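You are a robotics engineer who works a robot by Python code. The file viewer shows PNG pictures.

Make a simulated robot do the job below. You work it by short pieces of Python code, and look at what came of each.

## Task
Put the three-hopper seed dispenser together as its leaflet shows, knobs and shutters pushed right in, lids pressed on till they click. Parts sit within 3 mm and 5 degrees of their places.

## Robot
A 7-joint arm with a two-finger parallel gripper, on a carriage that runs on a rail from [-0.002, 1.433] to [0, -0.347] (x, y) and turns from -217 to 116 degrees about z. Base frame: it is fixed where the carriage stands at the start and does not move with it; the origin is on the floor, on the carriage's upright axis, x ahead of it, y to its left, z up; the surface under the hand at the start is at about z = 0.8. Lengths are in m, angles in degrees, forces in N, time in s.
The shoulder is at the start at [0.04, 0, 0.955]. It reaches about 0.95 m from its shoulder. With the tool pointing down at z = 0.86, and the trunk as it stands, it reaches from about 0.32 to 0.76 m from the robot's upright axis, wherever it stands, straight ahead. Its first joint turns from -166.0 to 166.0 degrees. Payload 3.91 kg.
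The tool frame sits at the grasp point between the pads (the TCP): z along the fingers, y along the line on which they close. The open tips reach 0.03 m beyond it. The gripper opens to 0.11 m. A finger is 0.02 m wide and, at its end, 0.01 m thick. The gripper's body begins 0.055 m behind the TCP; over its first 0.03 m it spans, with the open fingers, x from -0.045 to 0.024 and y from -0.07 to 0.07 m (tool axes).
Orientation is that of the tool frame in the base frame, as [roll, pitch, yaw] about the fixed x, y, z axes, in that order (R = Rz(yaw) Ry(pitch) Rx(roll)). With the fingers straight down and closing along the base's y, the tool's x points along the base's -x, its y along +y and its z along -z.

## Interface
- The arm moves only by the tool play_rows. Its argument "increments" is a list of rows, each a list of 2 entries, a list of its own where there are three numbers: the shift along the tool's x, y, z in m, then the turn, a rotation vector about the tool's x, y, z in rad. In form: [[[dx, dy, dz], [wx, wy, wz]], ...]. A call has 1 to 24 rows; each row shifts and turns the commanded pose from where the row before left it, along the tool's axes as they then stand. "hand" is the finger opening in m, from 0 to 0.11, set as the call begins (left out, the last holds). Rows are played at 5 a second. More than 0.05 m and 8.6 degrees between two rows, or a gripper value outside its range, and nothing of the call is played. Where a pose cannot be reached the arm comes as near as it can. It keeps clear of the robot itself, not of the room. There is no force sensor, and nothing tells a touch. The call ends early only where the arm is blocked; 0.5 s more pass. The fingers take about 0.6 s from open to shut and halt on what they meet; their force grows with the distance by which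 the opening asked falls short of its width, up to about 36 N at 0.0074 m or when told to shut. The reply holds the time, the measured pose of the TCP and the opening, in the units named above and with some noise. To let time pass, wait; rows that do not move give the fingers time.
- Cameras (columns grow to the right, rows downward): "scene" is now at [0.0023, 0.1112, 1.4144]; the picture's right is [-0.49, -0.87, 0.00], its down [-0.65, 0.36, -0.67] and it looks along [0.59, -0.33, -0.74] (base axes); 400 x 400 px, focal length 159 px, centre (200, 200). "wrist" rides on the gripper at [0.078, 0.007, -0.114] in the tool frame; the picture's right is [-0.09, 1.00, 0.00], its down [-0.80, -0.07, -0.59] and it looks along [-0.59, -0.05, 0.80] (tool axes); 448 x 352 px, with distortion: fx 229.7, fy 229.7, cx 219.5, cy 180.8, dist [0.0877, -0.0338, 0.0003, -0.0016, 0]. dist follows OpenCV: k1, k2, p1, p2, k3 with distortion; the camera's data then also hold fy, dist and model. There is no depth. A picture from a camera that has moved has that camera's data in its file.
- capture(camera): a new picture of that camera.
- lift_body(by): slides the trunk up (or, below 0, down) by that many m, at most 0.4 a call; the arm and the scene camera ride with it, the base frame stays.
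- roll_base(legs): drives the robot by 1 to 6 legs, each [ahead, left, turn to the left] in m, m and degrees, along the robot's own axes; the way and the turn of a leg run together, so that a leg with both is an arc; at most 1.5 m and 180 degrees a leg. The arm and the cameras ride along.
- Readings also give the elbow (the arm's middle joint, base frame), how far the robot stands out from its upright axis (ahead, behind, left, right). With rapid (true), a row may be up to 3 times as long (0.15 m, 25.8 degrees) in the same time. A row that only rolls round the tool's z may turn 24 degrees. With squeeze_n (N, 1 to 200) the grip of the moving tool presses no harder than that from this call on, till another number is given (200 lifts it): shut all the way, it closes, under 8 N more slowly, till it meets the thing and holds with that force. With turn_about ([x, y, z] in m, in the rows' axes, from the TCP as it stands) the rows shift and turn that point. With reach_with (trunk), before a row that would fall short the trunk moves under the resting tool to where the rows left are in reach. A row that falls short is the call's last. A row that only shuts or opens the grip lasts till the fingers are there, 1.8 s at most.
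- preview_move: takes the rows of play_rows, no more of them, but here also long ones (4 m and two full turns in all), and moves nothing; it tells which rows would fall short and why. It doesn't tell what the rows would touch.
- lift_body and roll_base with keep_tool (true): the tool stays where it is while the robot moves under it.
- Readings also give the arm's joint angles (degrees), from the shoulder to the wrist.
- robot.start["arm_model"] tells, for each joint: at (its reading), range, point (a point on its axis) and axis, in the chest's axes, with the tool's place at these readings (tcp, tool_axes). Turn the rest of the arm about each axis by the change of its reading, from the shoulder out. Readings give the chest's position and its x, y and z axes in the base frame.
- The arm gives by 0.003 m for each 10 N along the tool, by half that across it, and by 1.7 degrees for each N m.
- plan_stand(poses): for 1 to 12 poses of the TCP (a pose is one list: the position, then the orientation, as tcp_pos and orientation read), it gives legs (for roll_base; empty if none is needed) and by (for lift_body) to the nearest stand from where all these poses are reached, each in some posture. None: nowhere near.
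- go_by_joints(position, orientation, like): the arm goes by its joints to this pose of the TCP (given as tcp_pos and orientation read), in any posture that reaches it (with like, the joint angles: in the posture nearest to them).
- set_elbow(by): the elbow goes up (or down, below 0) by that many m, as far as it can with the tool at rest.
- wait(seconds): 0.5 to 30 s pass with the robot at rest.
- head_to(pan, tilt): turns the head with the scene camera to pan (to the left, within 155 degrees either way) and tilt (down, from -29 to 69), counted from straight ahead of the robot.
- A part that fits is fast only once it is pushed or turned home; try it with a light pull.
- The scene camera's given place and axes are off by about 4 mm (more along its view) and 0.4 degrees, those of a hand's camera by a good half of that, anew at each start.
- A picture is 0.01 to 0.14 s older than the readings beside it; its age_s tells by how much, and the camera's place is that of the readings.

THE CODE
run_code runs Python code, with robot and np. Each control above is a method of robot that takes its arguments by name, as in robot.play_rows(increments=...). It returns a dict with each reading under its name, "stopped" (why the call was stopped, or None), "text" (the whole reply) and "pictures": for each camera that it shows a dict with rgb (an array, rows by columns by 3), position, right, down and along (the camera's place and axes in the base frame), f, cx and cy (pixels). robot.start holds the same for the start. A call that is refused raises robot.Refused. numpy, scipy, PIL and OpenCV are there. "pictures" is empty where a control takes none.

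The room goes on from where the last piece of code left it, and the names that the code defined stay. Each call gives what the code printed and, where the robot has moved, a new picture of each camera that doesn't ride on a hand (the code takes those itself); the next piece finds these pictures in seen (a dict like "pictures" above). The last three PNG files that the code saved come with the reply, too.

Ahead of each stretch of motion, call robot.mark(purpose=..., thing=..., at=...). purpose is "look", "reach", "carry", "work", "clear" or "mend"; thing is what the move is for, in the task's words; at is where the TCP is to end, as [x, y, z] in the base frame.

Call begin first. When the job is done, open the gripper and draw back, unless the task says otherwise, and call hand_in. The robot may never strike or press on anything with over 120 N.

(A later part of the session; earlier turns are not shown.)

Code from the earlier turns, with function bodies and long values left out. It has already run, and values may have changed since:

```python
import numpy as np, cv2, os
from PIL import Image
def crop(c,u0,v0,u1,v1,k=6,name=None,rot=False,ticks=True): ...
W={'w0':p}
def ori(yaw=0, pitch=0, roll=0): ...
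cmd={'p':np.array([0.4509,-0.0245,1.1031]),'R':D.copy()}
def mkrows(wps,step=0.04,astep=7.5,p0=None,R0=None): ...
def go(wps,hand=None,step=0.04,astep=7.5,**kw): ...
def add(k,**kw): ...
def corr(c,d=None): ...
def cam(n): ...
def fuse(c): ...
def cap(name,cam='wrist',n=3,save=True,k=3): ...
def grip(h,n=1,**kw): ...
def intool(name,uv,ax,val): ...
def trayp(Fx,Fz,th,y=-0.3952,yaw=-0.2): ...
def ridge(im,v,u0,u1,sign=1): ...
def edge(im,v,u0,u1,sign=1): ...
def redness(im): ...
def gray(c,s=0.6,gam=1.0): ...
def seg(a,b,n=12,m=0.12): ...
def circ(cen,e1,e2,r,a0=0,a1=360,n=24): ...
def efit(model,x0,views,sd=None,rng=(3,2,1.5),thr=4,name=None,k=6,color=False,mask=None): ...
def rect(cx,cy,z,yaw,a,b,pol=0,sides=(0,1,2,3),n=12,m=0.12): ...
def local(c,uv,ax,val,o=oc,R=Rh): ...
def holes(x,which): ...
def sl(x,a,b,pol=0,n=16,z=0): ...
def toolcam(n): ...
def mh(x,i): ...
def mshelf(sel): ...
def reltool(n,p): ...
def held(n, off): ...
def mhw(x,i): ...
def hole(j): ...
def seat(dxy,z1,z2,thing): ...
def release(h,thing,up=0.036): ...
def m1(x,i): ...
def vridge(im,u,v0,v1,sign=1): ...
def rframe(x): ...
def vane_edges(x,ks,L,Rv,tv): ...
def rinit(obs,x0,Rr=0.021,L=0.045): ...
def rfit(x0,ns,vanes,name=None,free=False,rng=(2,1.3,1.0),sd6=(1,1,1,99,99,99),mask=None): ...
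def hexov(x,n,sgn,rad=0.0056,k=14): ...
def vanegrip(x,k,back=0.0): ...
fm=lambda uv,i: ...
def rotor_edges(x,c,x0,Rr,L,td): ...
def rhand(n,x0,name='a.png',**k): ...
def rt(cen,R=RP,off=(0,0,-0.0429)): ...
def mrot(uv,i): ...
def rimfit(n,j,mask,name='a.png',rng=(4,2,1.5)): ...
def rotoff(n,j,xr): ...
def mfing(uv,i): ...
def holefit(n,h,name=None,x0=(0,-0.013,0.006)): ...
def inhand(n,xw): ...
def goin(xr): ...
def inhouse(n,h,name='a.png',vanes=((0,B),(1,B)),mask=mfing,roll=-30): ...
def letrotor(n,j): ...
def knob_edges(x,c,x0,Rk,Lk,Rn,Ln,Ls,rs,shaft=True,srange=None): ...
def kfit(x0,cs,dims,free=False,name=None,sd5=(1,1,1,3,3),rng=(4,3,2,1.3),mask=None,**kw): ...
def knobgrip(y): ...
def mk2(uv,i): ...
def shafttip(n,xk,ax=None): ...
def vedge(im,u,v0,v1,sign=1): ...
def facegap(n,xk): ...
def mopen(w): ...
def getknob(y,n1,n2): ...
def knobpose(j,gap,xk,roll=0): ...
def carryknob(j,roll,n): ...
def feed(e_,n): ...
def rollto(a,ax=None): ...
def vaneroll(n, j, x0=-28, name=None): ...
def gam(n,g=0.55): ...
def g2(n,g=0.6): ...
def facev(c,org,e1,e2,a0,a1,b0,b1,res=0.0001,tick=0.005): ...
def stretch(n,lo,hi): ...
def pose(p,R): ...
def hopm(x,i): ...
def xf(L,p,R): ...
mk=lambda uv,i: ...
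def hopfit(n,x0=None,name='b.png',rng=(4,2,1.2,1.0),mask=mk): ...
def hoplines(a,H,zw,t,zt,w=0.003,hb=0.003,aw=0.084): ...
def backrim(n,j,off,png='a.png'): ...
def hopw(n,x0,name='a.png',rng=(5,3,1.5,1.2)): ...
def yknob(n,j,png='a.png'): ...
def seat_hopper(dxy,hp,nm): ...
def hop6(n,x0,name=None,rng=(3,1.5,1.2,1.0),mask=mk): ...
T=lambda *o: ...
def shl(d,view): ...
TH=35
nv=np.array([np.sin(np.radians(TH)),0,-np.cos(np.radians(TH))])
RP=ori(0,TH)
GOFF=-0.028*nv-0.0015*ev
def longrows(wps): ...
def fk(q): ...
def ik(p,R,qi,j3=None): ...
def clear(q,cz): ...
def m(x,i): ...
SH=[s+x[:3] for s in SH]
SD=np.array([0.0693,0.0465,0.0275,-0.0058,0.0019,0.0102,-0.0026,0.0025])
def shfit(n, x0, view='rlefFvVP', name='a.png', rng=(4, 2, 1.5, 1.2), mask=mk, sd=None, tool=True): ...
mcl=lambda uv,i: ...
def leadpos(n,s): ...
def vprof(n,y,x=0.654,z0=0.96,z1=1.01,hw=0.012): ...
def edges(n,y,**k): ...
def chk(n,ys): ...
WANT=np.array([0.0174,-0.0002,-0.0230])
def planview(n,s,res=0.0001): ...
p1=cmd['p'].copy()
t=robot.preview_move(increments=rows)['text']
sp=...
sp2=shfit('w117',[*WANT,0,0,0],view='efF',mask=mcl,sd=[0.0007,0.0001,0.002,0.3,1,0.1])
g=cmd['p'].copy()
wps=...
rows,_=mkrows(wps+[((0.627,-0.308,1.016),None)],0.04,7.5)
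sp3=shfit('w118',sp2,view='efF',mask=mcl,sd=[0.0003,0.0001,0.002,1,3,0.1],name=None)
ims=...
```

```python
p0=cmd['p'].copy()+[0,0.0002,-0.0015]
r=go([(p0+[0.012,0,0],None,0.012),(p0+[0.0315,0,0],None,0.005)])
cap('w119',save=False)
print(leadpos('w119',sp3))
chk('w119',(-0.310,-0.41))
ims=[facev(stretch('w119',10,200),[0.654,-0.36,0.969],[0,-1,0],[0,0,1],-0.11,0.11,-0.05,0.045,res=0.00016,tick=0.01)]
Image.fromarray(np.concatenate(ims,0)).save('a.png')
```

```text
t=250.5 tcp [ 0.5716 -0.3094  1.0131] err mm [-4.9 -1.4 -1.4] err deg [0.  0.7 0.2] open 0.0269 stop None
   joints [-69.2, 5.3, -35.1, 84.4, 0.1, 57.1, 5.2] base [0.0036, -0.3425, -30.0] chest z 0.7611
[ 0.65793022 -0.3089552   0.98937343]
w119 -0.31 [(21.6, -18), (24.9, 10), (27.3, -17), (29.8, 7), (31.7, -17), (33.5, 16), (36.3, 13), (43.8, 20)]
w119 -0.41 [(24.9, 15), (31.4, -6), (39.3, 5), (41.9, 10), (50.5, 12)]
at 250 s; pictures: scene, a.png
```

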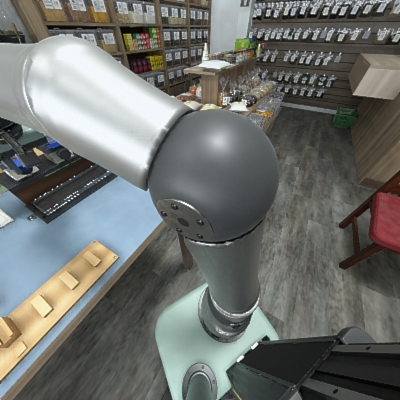

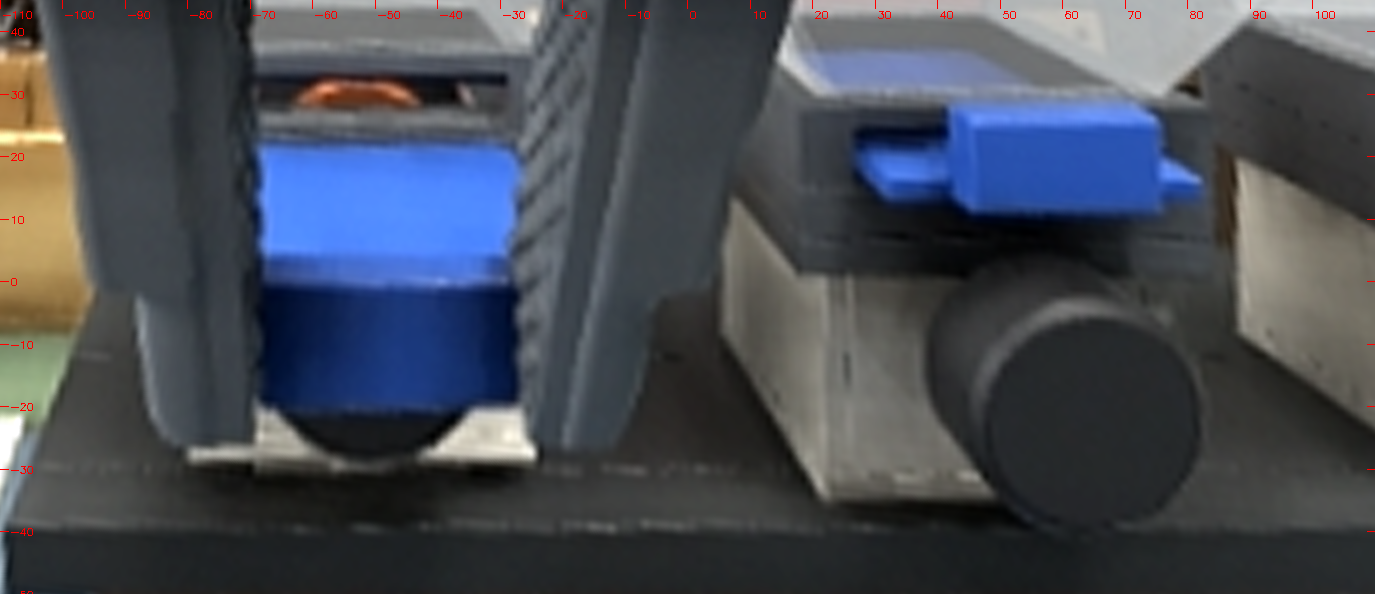

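```python
crop(g2('w119',0.6),150,100,300,212,9,'a.png')
r=robot.capture(camera='scene'); crop(r['pictures']['scene'],0,80,130,230,7,'b.png')
shfit('w119',sp3,view='efF',mask=mcl,sd=[0.001,0.0001,0.002,1,5,0.1],name=None)
```

```text
fit [0.0151, -0.0002, -0.0223, -0.2393, 0.3413, 0.003] n 30 med px 0.09
at 250 s; pictures: a.png, b.png
```

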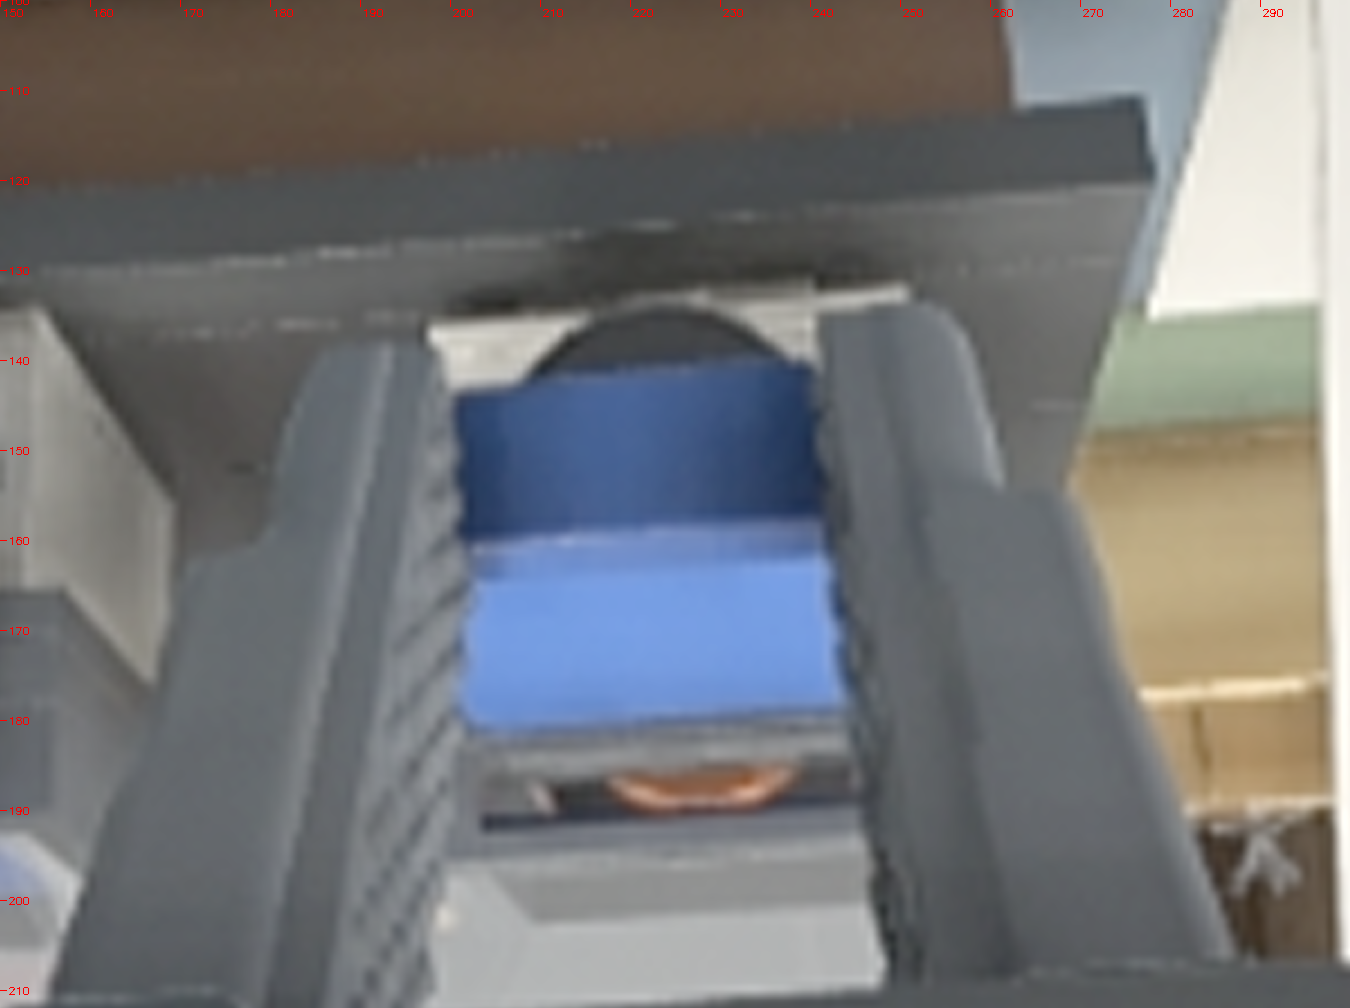

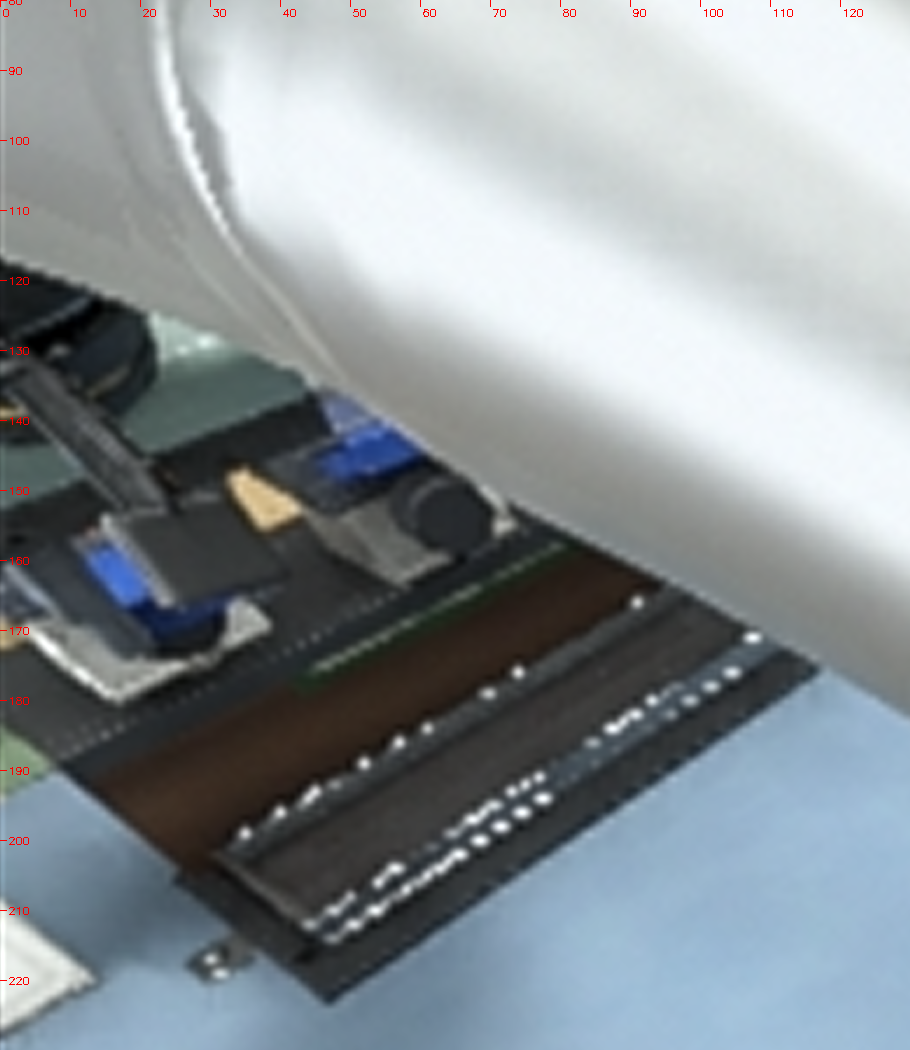

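```python
robot.mark(purpose='mend',thing='shutter',at=[0.556,-0.3085,1.014])
p1=cmd['p'].copy()
r=go([(p1+[-0.012,0,0],None,0.0017),(p1+[-0.019,0,0.001],None,0.004)])
cap('w120')
sp3b=shfit('w120',sp3,view='efF',mask=mcl,sd=[0.0007,0.0001,0.002,1,5,0.1],name=None)
print(leadpos('w120',sp3b))
chk('w120',(-0.310,-0.41))
ims=[facev(stretch('w120',10,200),[0.654,-0.36,0.969],[0,-1,0],[0,0,1],-0.11,0.11,-0.05,0.045,res=0.00016,tick=0.01)]
Image.fromarray(np.concatenate(ims,0)).save('a.png')
ims=[facev(stretch(n,10,140),[0.654,-0.308,0.969],[0,-1,0],[0,0,1],-0.045,0.045,-0.005,0.035,res=0.00007) for n in('w118','w120')]
Image.fromarray(np.concatenate(ims,0)).save('b.png')
```

```text
t=252.9 tcp [ 0.558  -0.3093  1.0131] err mm [ 0.5 -1.3 -2.4] err deg [ 0.1 -0.   0.4] open 0.0269 stop None
   joints [-70.4, 2.1, -34.1, 87.7, -3.1, 55.8, 7.5] base [0.0036, -0.3425, -30.0] chest z 0.7623
fit [0.0141, -0.0002, -0.0219, -0.0573, 0.3695, 0.0024] n 30 med px 0.12
[ 0.64101272 -0.30810488  0.99106766]
w120 -0.31 [(22.6, -13), (24.7, 8), (27.3, 18), (30.7, -7), (41.1, 21), (50.5, -39)]
w120 -0.41 [(25.4, 18), (31.2, -7), (37.7, 5), (41.3, 12), (50.5, -46)]
at 253 s; pictures: scene, w120.png, a.png, b.png
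```

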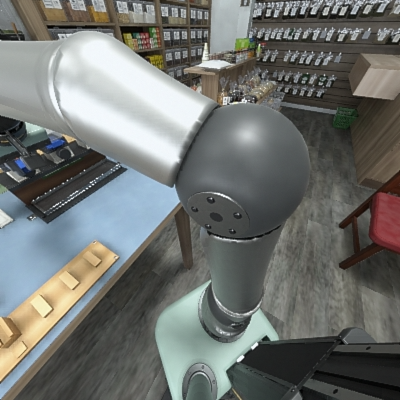

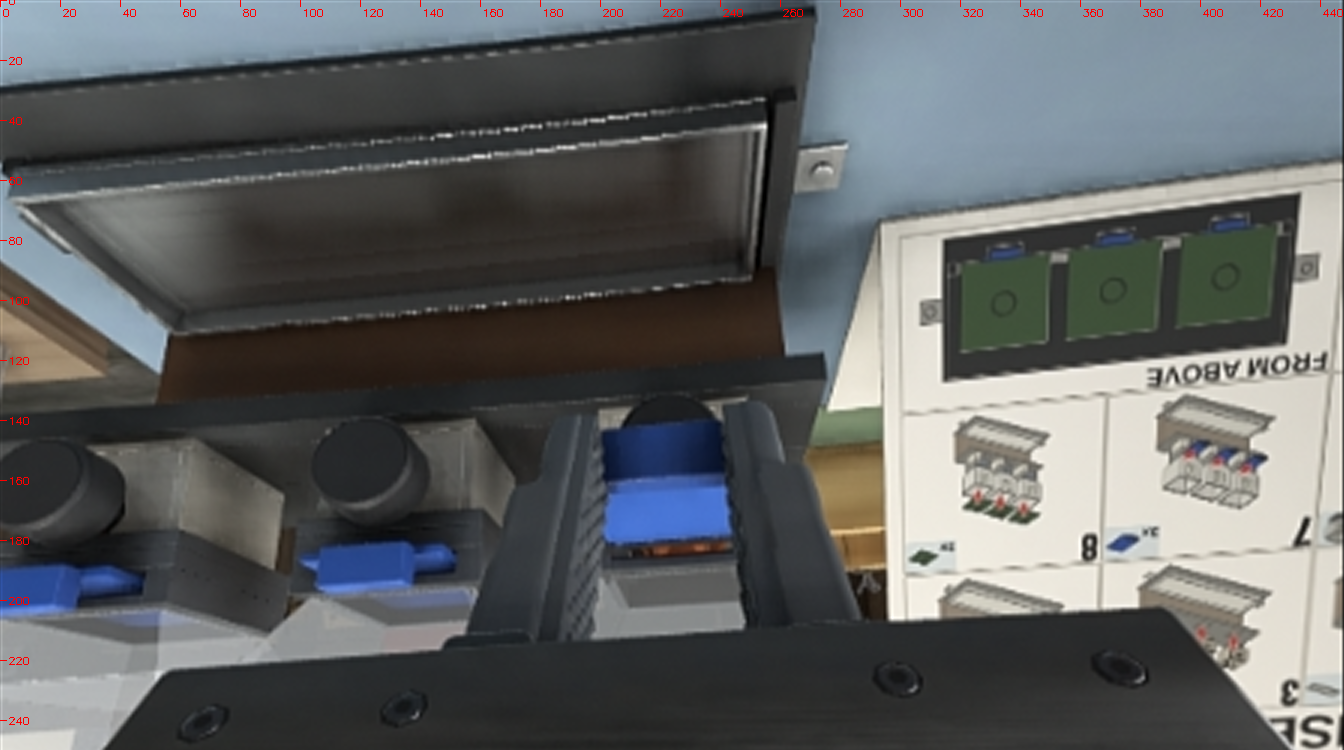

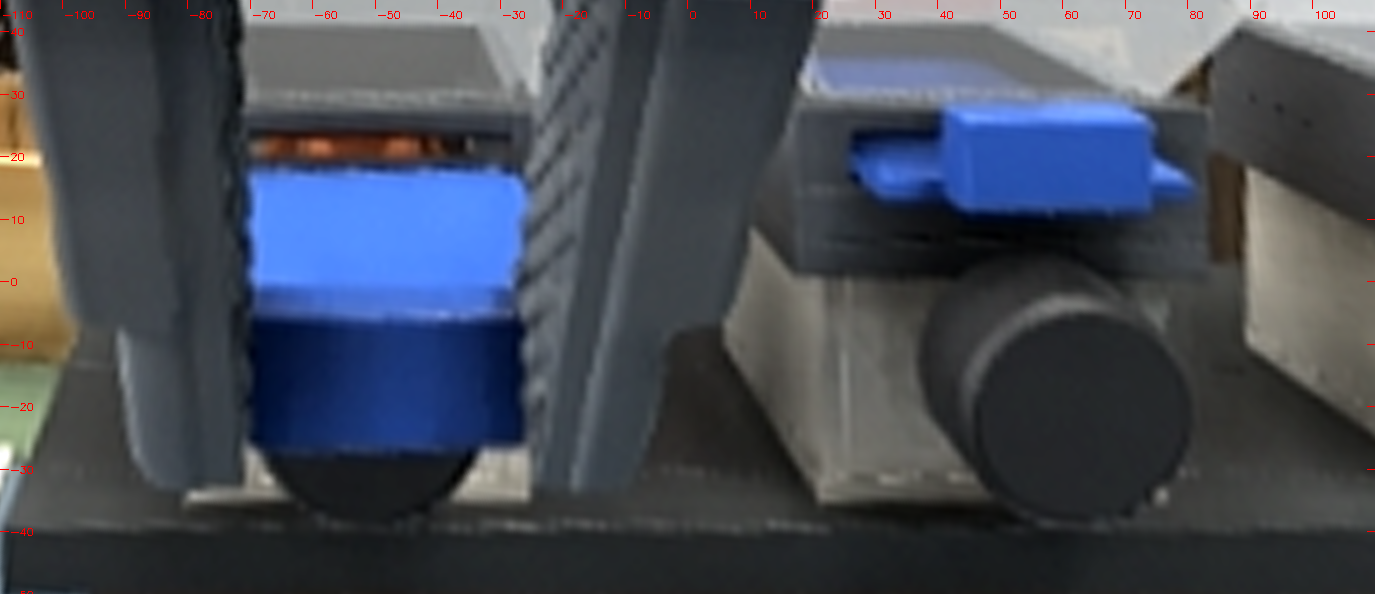

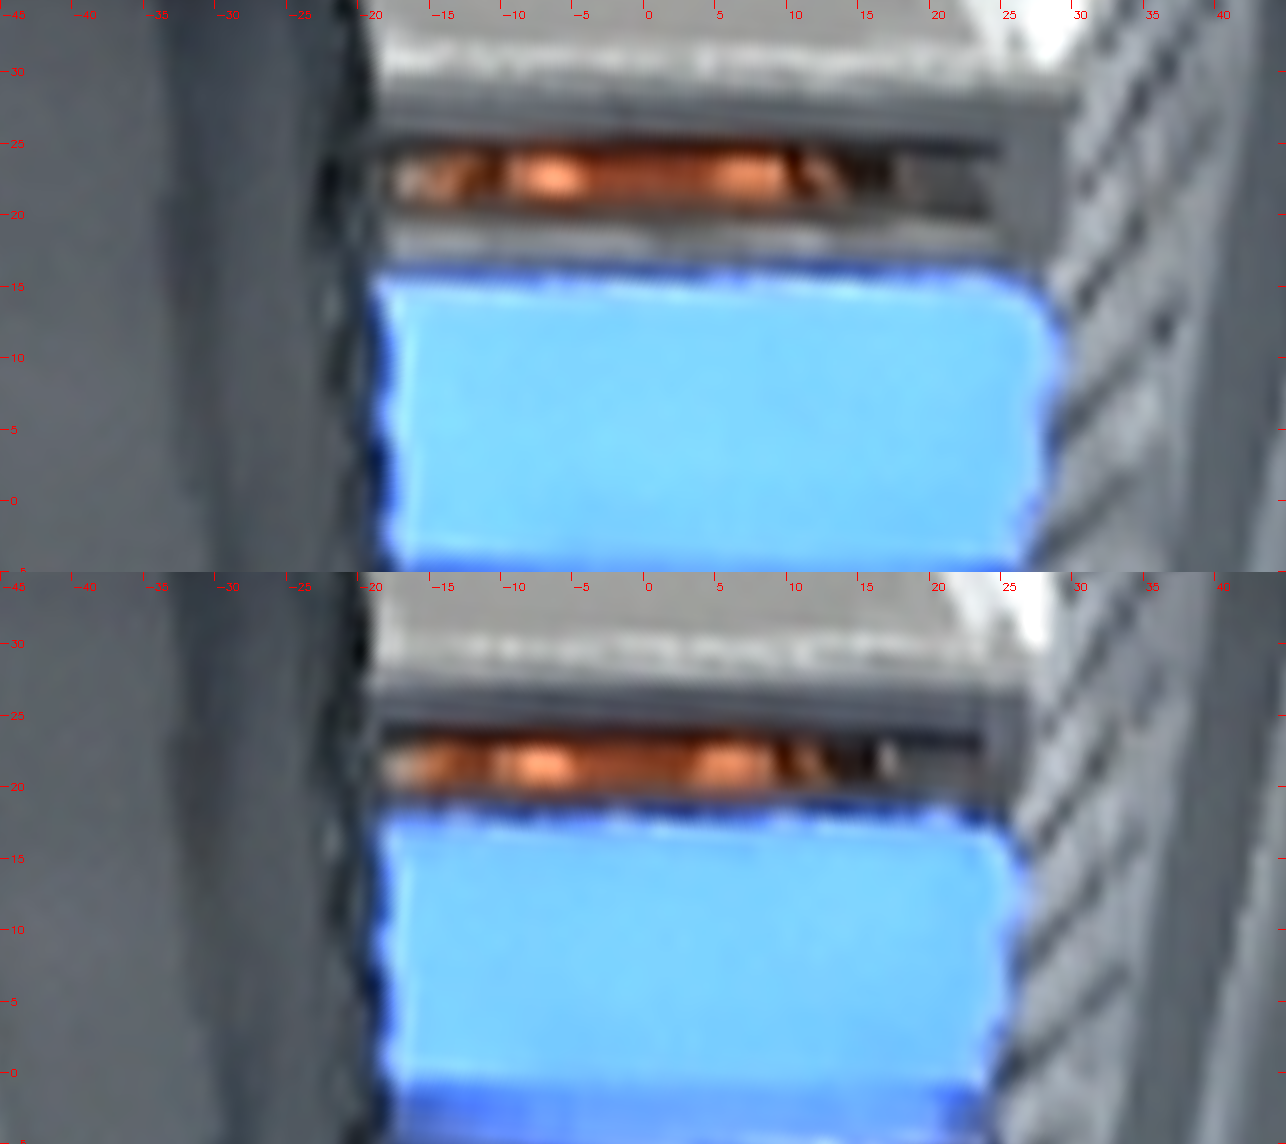

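```python
robot.mark(purpose='mend',thing='shutter',at=[0.565,-0.3085,1.0138])
p1=cmd['p'].copy()
r=go([(p1+[0.0065,0.0005,0.0006],None,0.0035)])
cap('w121',save=False)
sp3b=shfit('w121',sp3,view='efF',mask=mcl,sd=[0.00002,0.0001,0.002,1,5,0.1],name=None)
print(leadpos('w121',sp3b))
print([(float(a),b) for a,b in edges('w121',-0.310,z0=0.984,z1=1.002,hw=0.009)])
ims=[facev(stretch(n,10,200),[0.654,-0.308,0.969],[0,-1,0],[0,0,1],-0.045,0.045,-0.005,0.035,res=0.00007) for n in('w121',)]
Image.fromarray(np.concatenate(ims,0)).save('b.png')
```

```text
t=253.7 tcp [ 0.5649 -0.3078  1.0147] err mm [ 0.9 -0.3 -1.4] err deg [-0.1  0.1  0.3] open 0.0269 stop None
   joints [-69.8, 3.4, -34.3, 86.4, -1.9, 56.0, 6.7] base [0.0036, -0.3425, -30.0] chest z 0.7623
fit [0.0172, -0.0002, -0.0233, -0.2311, -0.0743, 0.003] n 31 med px 0.24
[ 0.65172835 -0.30781694  0.99076696]
[(21.1, -16), (22.1, -16), (23.2, -17), (25.4, 8), (28.1, 16), (31.8, -8)]
at 254 s; pictures: scene, b.png
```

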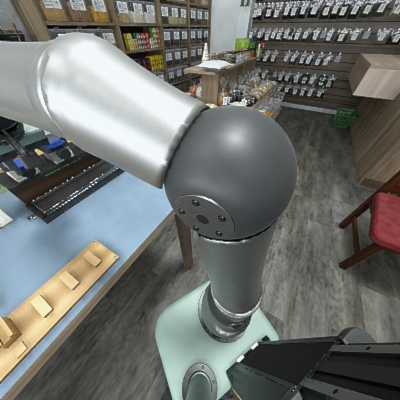

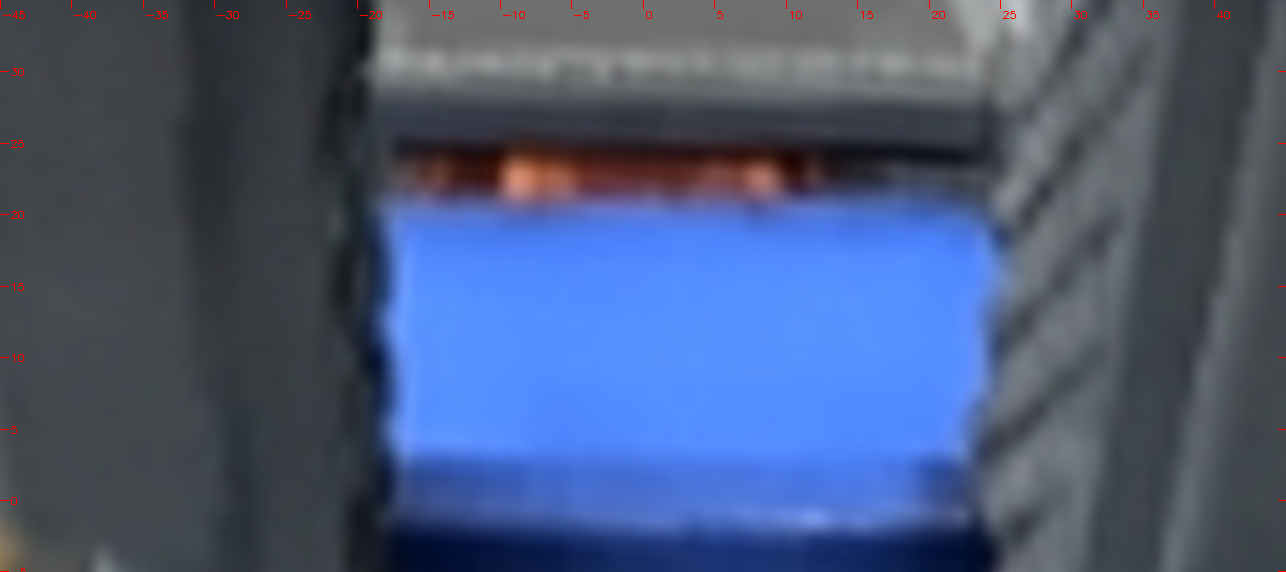

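```python
robot.mark(purpose='work',thing='shutter',at=[0.623,-0.308,1.014])
p1=cmd['p'].copy()
r=go([(p1+[0.0008,0,0.0008],None),(p1+[0.0075,0,0.0008],None,0.0023)])
cap('w122',save=False)
print(leadpos('w122',sp3b))
chk('w122',(-0.310,-0.41))
ims=[facev(stretch('w122',10,200),[0.654,-0.36,0.969],[0,-1,0],[0,0,1],-0.11,0.11,-0.05,0.045,res=0.00016,tick=0.01)]
Image.fromarray(np.concatenate(ims,0)).save('a.png')
```

```text
t=255.0 tcp [ 0.5722 -0.3063  1.0136] err mm [ 0.7  1.2 -3.3] err deg [ 0.1 -0.1  0.3] open 0.0269 stop None
   joints [-69.1, 4.6, -34.4, 85.3, -0.6, 56.1, 5.7] base [0.0036, -0.3425, -30.0] chest z 0.7623
[ 0.6579314  -0.30631935  0.99088169]
w122 -0.31 [(20.2, -21), (24.5, 12), (27.4, 18), (31.0, -8), (42.2, 24), (50.5, 12)]
w122 -0.41 [(25.0, 21), (28.1, -8), (31.2, -7), (38.2, 6), (39.4, 6), (41.8, 11), (50.5, 10)]
at 255 s; pictures: scene, a.png
```

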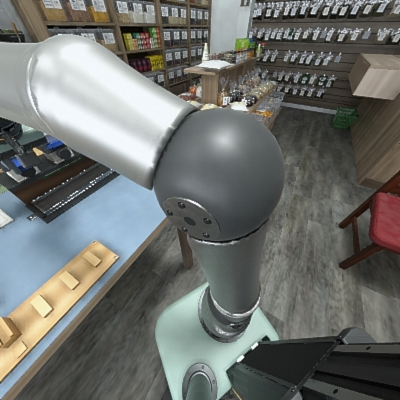

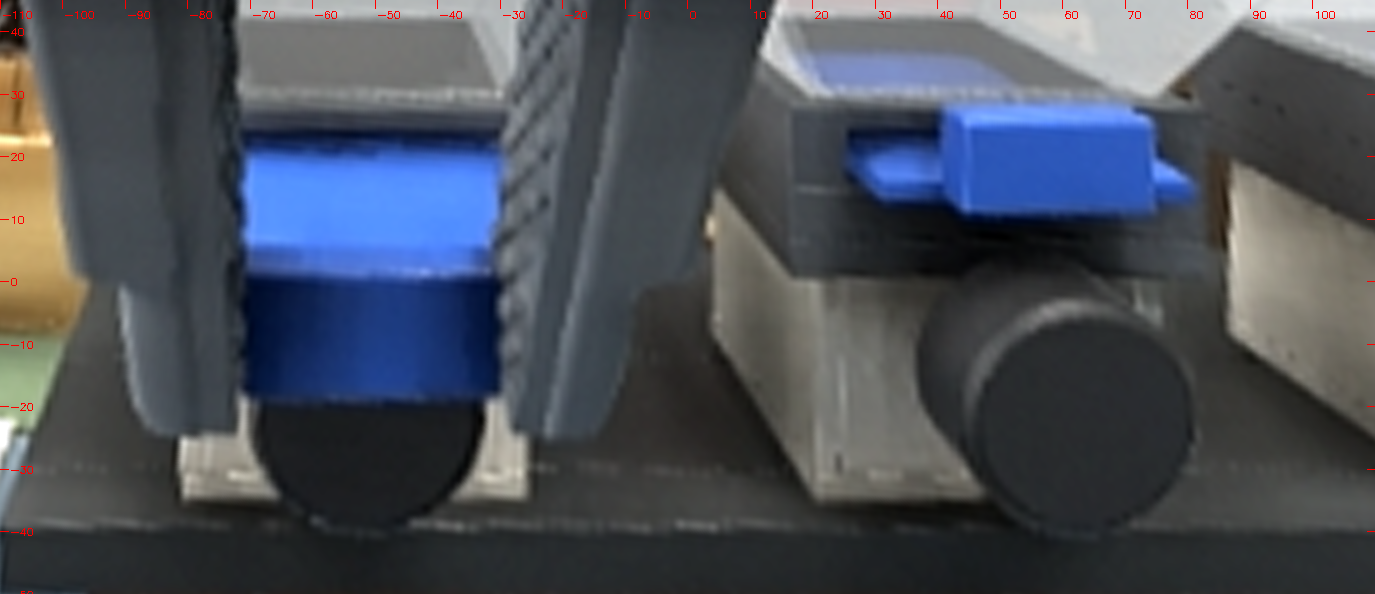

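```python
p1=cmd['p'].copy()
r=go([(p1+[0.004,-0.0005,0.0007],None,0.004),(p1+[0.010,-0.0006,0.0008],None,0.004),(p1+[0.022,-0.0006,0.0008],None,0.006)])
cap('w123',save=False)
print(leadpos('w123',sp3b))
chk('w123',(-0.310,-0.41))
ims=[facev(stretch('w123',10,200),[0.654,-0.36,0.969],[0,-1,0],[0,0,1],-0.11,0.11,-0.05,0.045,res=0.00016,tick=0.01)]
Image.fromarray(np.concatenate(ims,0)).save('a.png')
```

```text
t=256.6 tcp [ 0.5945 -0.3079  1.0135] err mm [ 1.   0.2 -4.2] err deg [0.  0.2 0.4] open 0.0269 stop None
   joints [-71.4, 9.4, -40.7, 80.7, 5.2, 57.2, 1.5] base [0.0036, -0.3425, -30.0] chest z 0.7626
[ 0.68040976 -0.30787903  0.99123506]
w123 -0.31 [(21.7, -21), (24.1, 6), (26.9, 21), (28.9, 19), (31.0, -14), (43.2, 24), (50.3, 16)]
w123 -0.41 [(23.8, 21), (27.2, -12), (29.5, 13), (31.2, -8), (38.8, 5), (39.9, 6), (40.8, 6), (43.1, 9), (46.6, -6), (50.0, 15)]
at 257 s; pictures: scene, a.png
```

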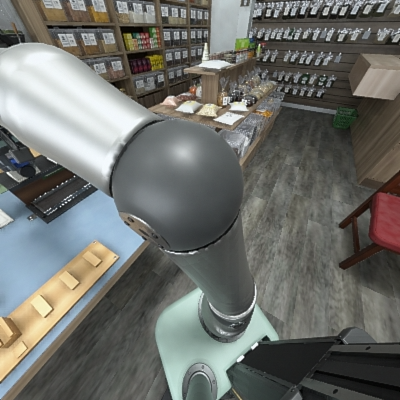

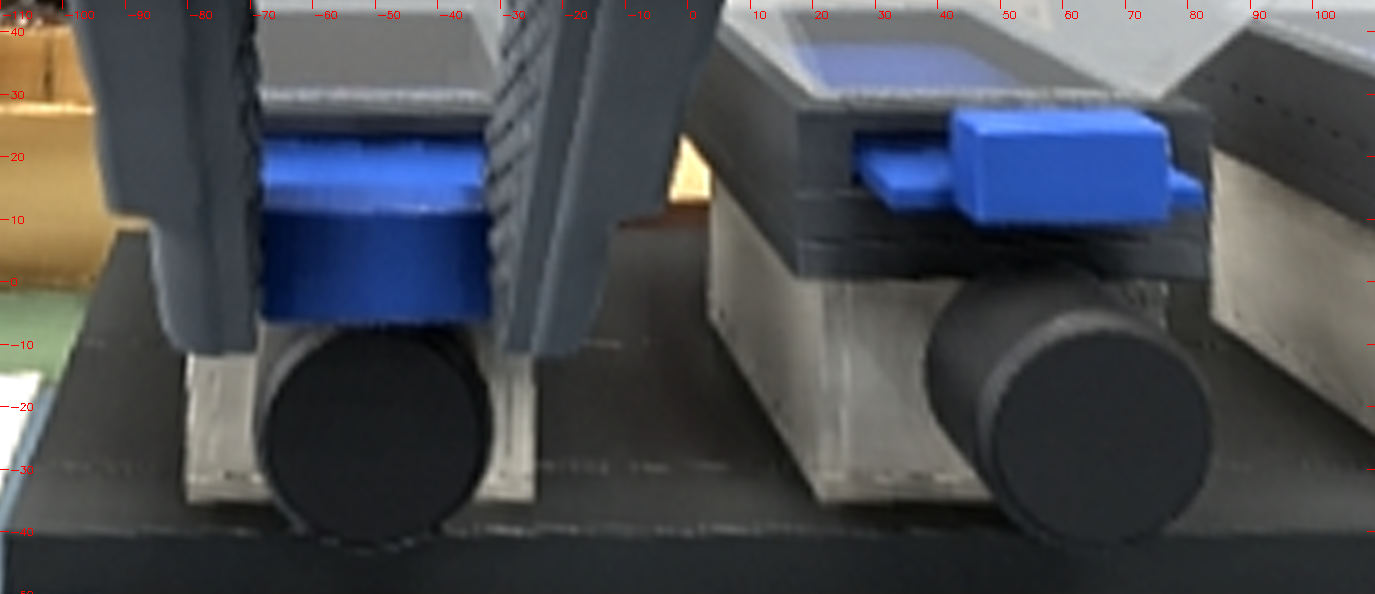

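```python
p1=cmd['p'].copy()
r=go([(p1+[0.026,0,-0.0006],None,0.009),(p1+[0.0315,0,-0.0006],None,0.002)])
cap('w124',save=False)
print(leadpos('w124',sp3b))
chk('w124',(-0.310,))
ims=[crop(g2(n,0.6),150,70,330,212,5) for n in('w114','w124')]
Image.fromarray(np.concatenate(ims,1)).save('a.png')
```

```text
t=258.2 tcp [ 0.6243 -0.3078  1.0158] err mm [-0.7  0.3 -1.3] err deg [0.1 0.2 0.4] open 0.0269 stop None
   joints [-66.6, 15.2, -39.7, 74.0, 10.7, 59.4, -1.7] base [0.0036, -0.3425, -30.0] chest z 0.7627
[ 0.71068088 -0.30767339  0.99261069]
w124 -0.31 [(25.8, 26), (29.5, -25), (31.2, 15), (32.6, 27), (34.7, -7), (42.7, -10), (47.1, 27)]
at 258 s; pictures: scene, a.png
```

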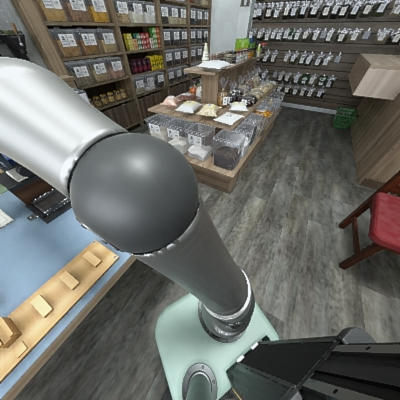

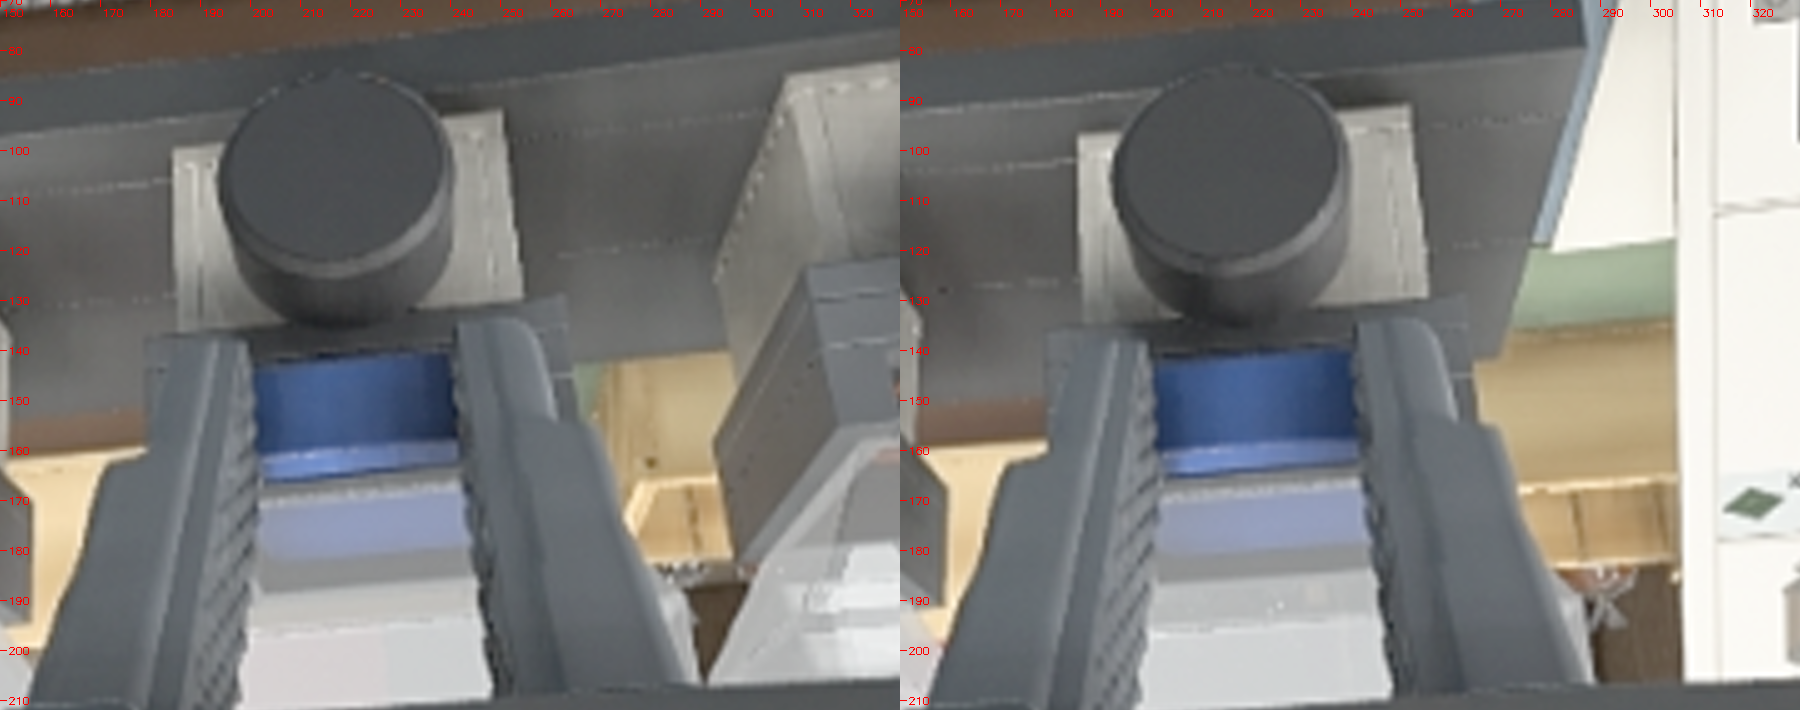

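```python
robot.mark(purpose='clear',thing='shutter',at=[0.575,-0.305,1.036])
p1=cmd['p'].copy()
r=go([(p1+[-0.003,0,0.0005],None),(p1+[-0.019,0,0.017],None,0.025),((0.572,-0.305,1.040),None,0.04)],hand=0.045)
cap('w125')
chk('w125',(-0.310,-0.41))
ims=[facev(stretch(n,10,200),[0.654,-0.41,0.969],[0,-1,0],[0,0,1],-0.15,0.15,-0.05,0.06,res=0.0002,tick=0.01) for n in('w115','w125')]
Image.fromarray(np.concatenate(ims,0)).save('a.png')
```

```text
t=259.3 tcp [ 0.5711 -0.3053  1.0399] err mm [-0.9 -0.3 -0.1] err deg [0.1 0.2 0.4] open 0.0447 stop None
   joints [-73.1, 5.8, -39.4, 80.2, 1.1, 60.6, 4.7] base [0.0036, -0.3425, -30.0] chest z 0.7626
w125 -0.31 [(21.4, 22), (25.8, -34), (28.2, 12), (30.2, 19), (32.4, -6), (41.7, -8), (48.1, 22)]
w125 -0.41 [(22.7, 17), (26.8, -25), (30.2, 20), (32.5, -9), (49.6, 15)]
at 259 s; pictures: scene, w125.png, a.png
```

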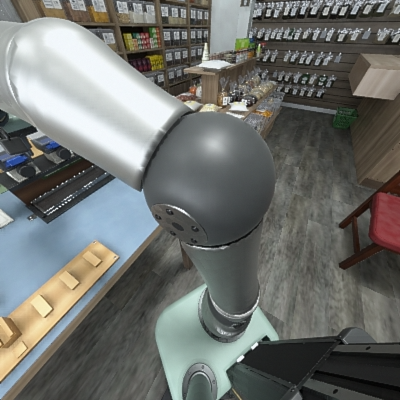

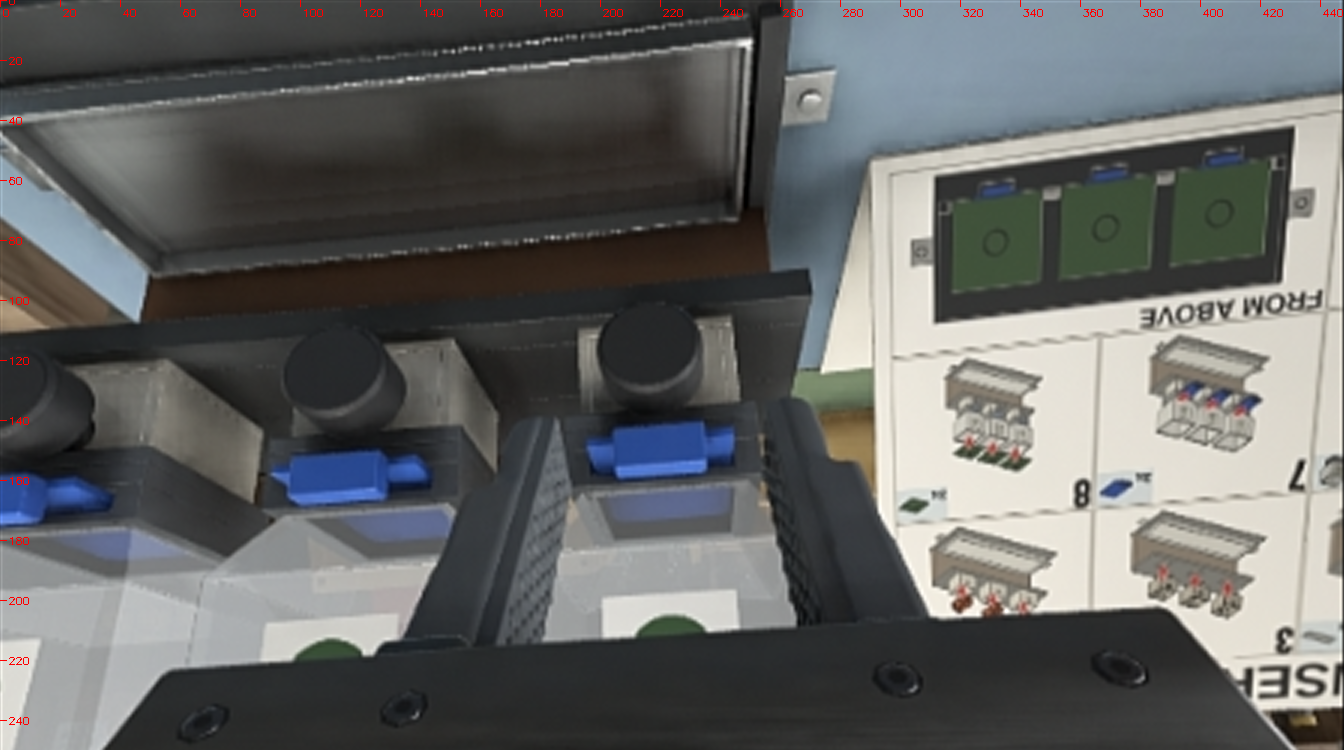

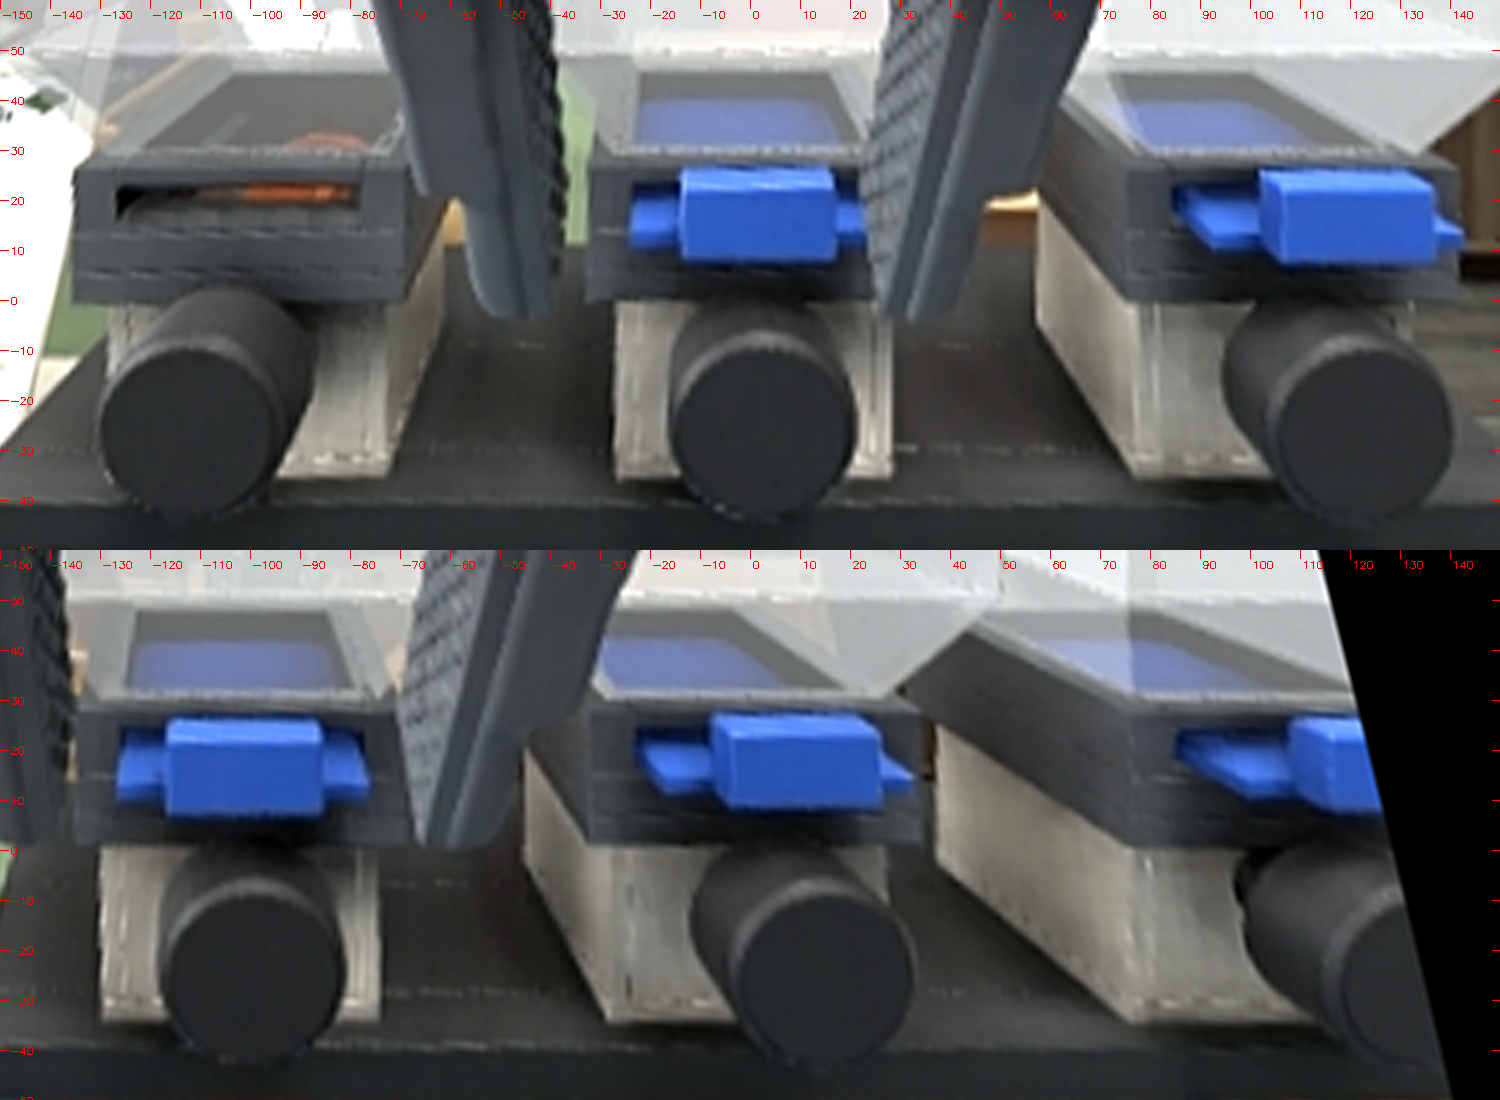

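```python
def depthfit(n,j,y0,view='fFvV',name=None):
    def m(x,i):
        cx,cy,sx,sy=x
        S_=lambda a,b,k=12,mm=0.1:(*seg(a,b,k,mm),0)
        f=cx-0.033
        L=[S_((f,cy-0.027,0.9697),(f,cy-0.018,0.9697),6),S_((f,cy+0.018,0.9697),(f,cy+0.027,0.9697),6),S_((f+0.005,cy-0.028,0.937),(f+0.005,cy-0.028,0.965),8),S_((f+0.005,cy+0.028,0.937),(f+0.005,cy+0.028,0.965),8)]
        return L+xf(shl(SD,view),np.array([sx,sy,0.9902]),np.eye(3))
    x=efit(m,[0.687,y0,0.6415,y0],[cam(n)],sd=[0.01]*4,rng=(2.5,1.5,1.2),color=True,name=name,k=10)
    print('   ',n,j,'plate front edge from hopper centre %.1f mm'%((x[2]-x[0])*1000)); return x
depthfit('w109',2,-0.5165,'fFv');depthfit('w115',1,-0.41);depthfit('w115',2,-0.5165);depthfit('w125',1,-0.41,name='b.png');depthfit('w125',0,-0.3075,name='a.png');depthfit('w118',1,-0.41);depthfit('w112',2,-0.5165);
```

```text
fit [0.6862, -0.5174, 0.6399, -0.5182] n 50 med px 0.11
    w109 2 plate front edge from hopper centre -46.3 mm
fit [0.6852, -0.4109, 0.6387, -0.4097] n 55 med px 0.12
    w115 1 plate front edge from hopper centre -46.5 mm
fit [0.6841, -0.5155, 0.638, -0.513] n 39 med px 0.08
    w115 2 plate front edge from hopper centre -46.0 mm
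fit [0.6872, -0.4126, 0.6411, -0.4104] n 48 med px 0.12
    w125 1 plate front edge from hopper centre -46.2 mm
fit [0.6869, -0.308, 0.6386, -0.3082] n 55 med px 0.13
    w125 0 plate front edge from hopper centre -48.3 mm
fit [0.6886, -0.4129, 0.6426, -0.4116] n 47 med px 0.19
    w118 1 plate front edge from hopper centre -46.0 mm
fit [0.6884, -0.5172, 0.6418, -0.5184] n 51 med px 0.18
    w112 2 plate front edge from hopper centre -46.6 mm
at 259 s; pictures: b.png, a.png
```

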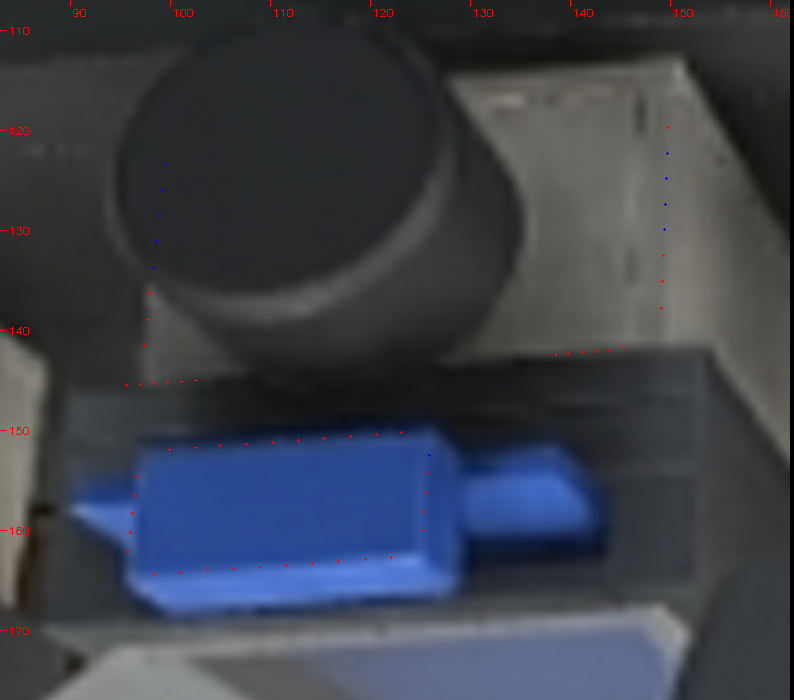

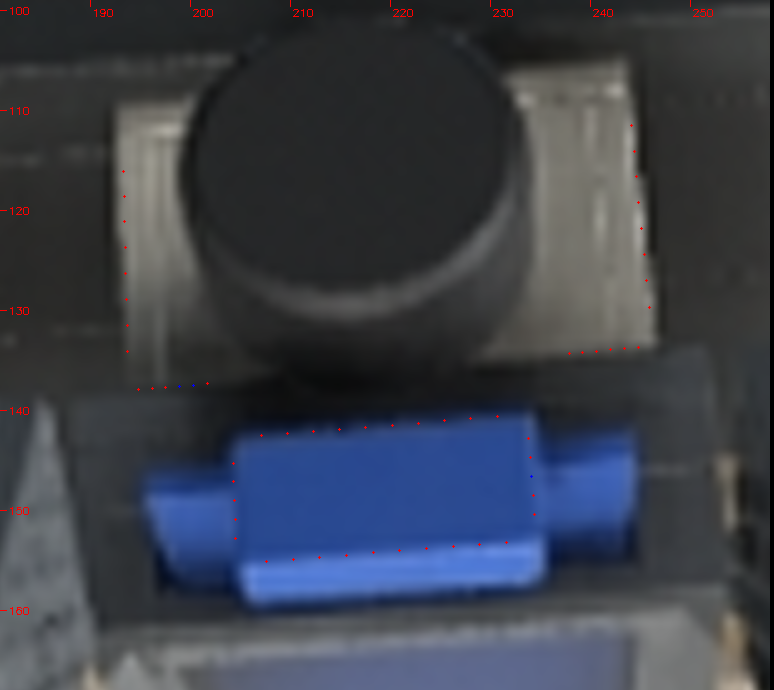

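```python
robot.mark(purpose='mend',thing='shutter',at=[0.612,-0.308,1.011])
r=go([((0.602,-0.3078,1.0125),None,0.022),((0.6085,-0.3078,1.012),None,0.004),((0.6125,-0.3078,1.012),None,0.002)],hand=0.012)
cap('w126',save=False)
crop(g2('w126',0.6),150,70,330,212,7,'a.png')
print([(float(a),b) for a,b in edges('w126',-0.3095,z0=0.97,z1=1.02,hw=0.003)])
```

```text
t=260.9 tcp [ 0.6102 -0.3079  1.0105] err mm [-2.3 -0.1 -1.5] err deg [0.1 0.2 0.4] open 0.0116 stop None
   joints [-67.9, 12.5, -39.0, 77.9, 8.1, 57.5, -0.2] base [0.0036, -0.3425, -30.0] chest z 0.7626
[(9.3, -5), (27.8, 39), (31.0, -8), (32.8, 19), (34.2, -6), (39.7, -11), (45.2, 27)]
at 261 s; pictures: scene, a.png
```

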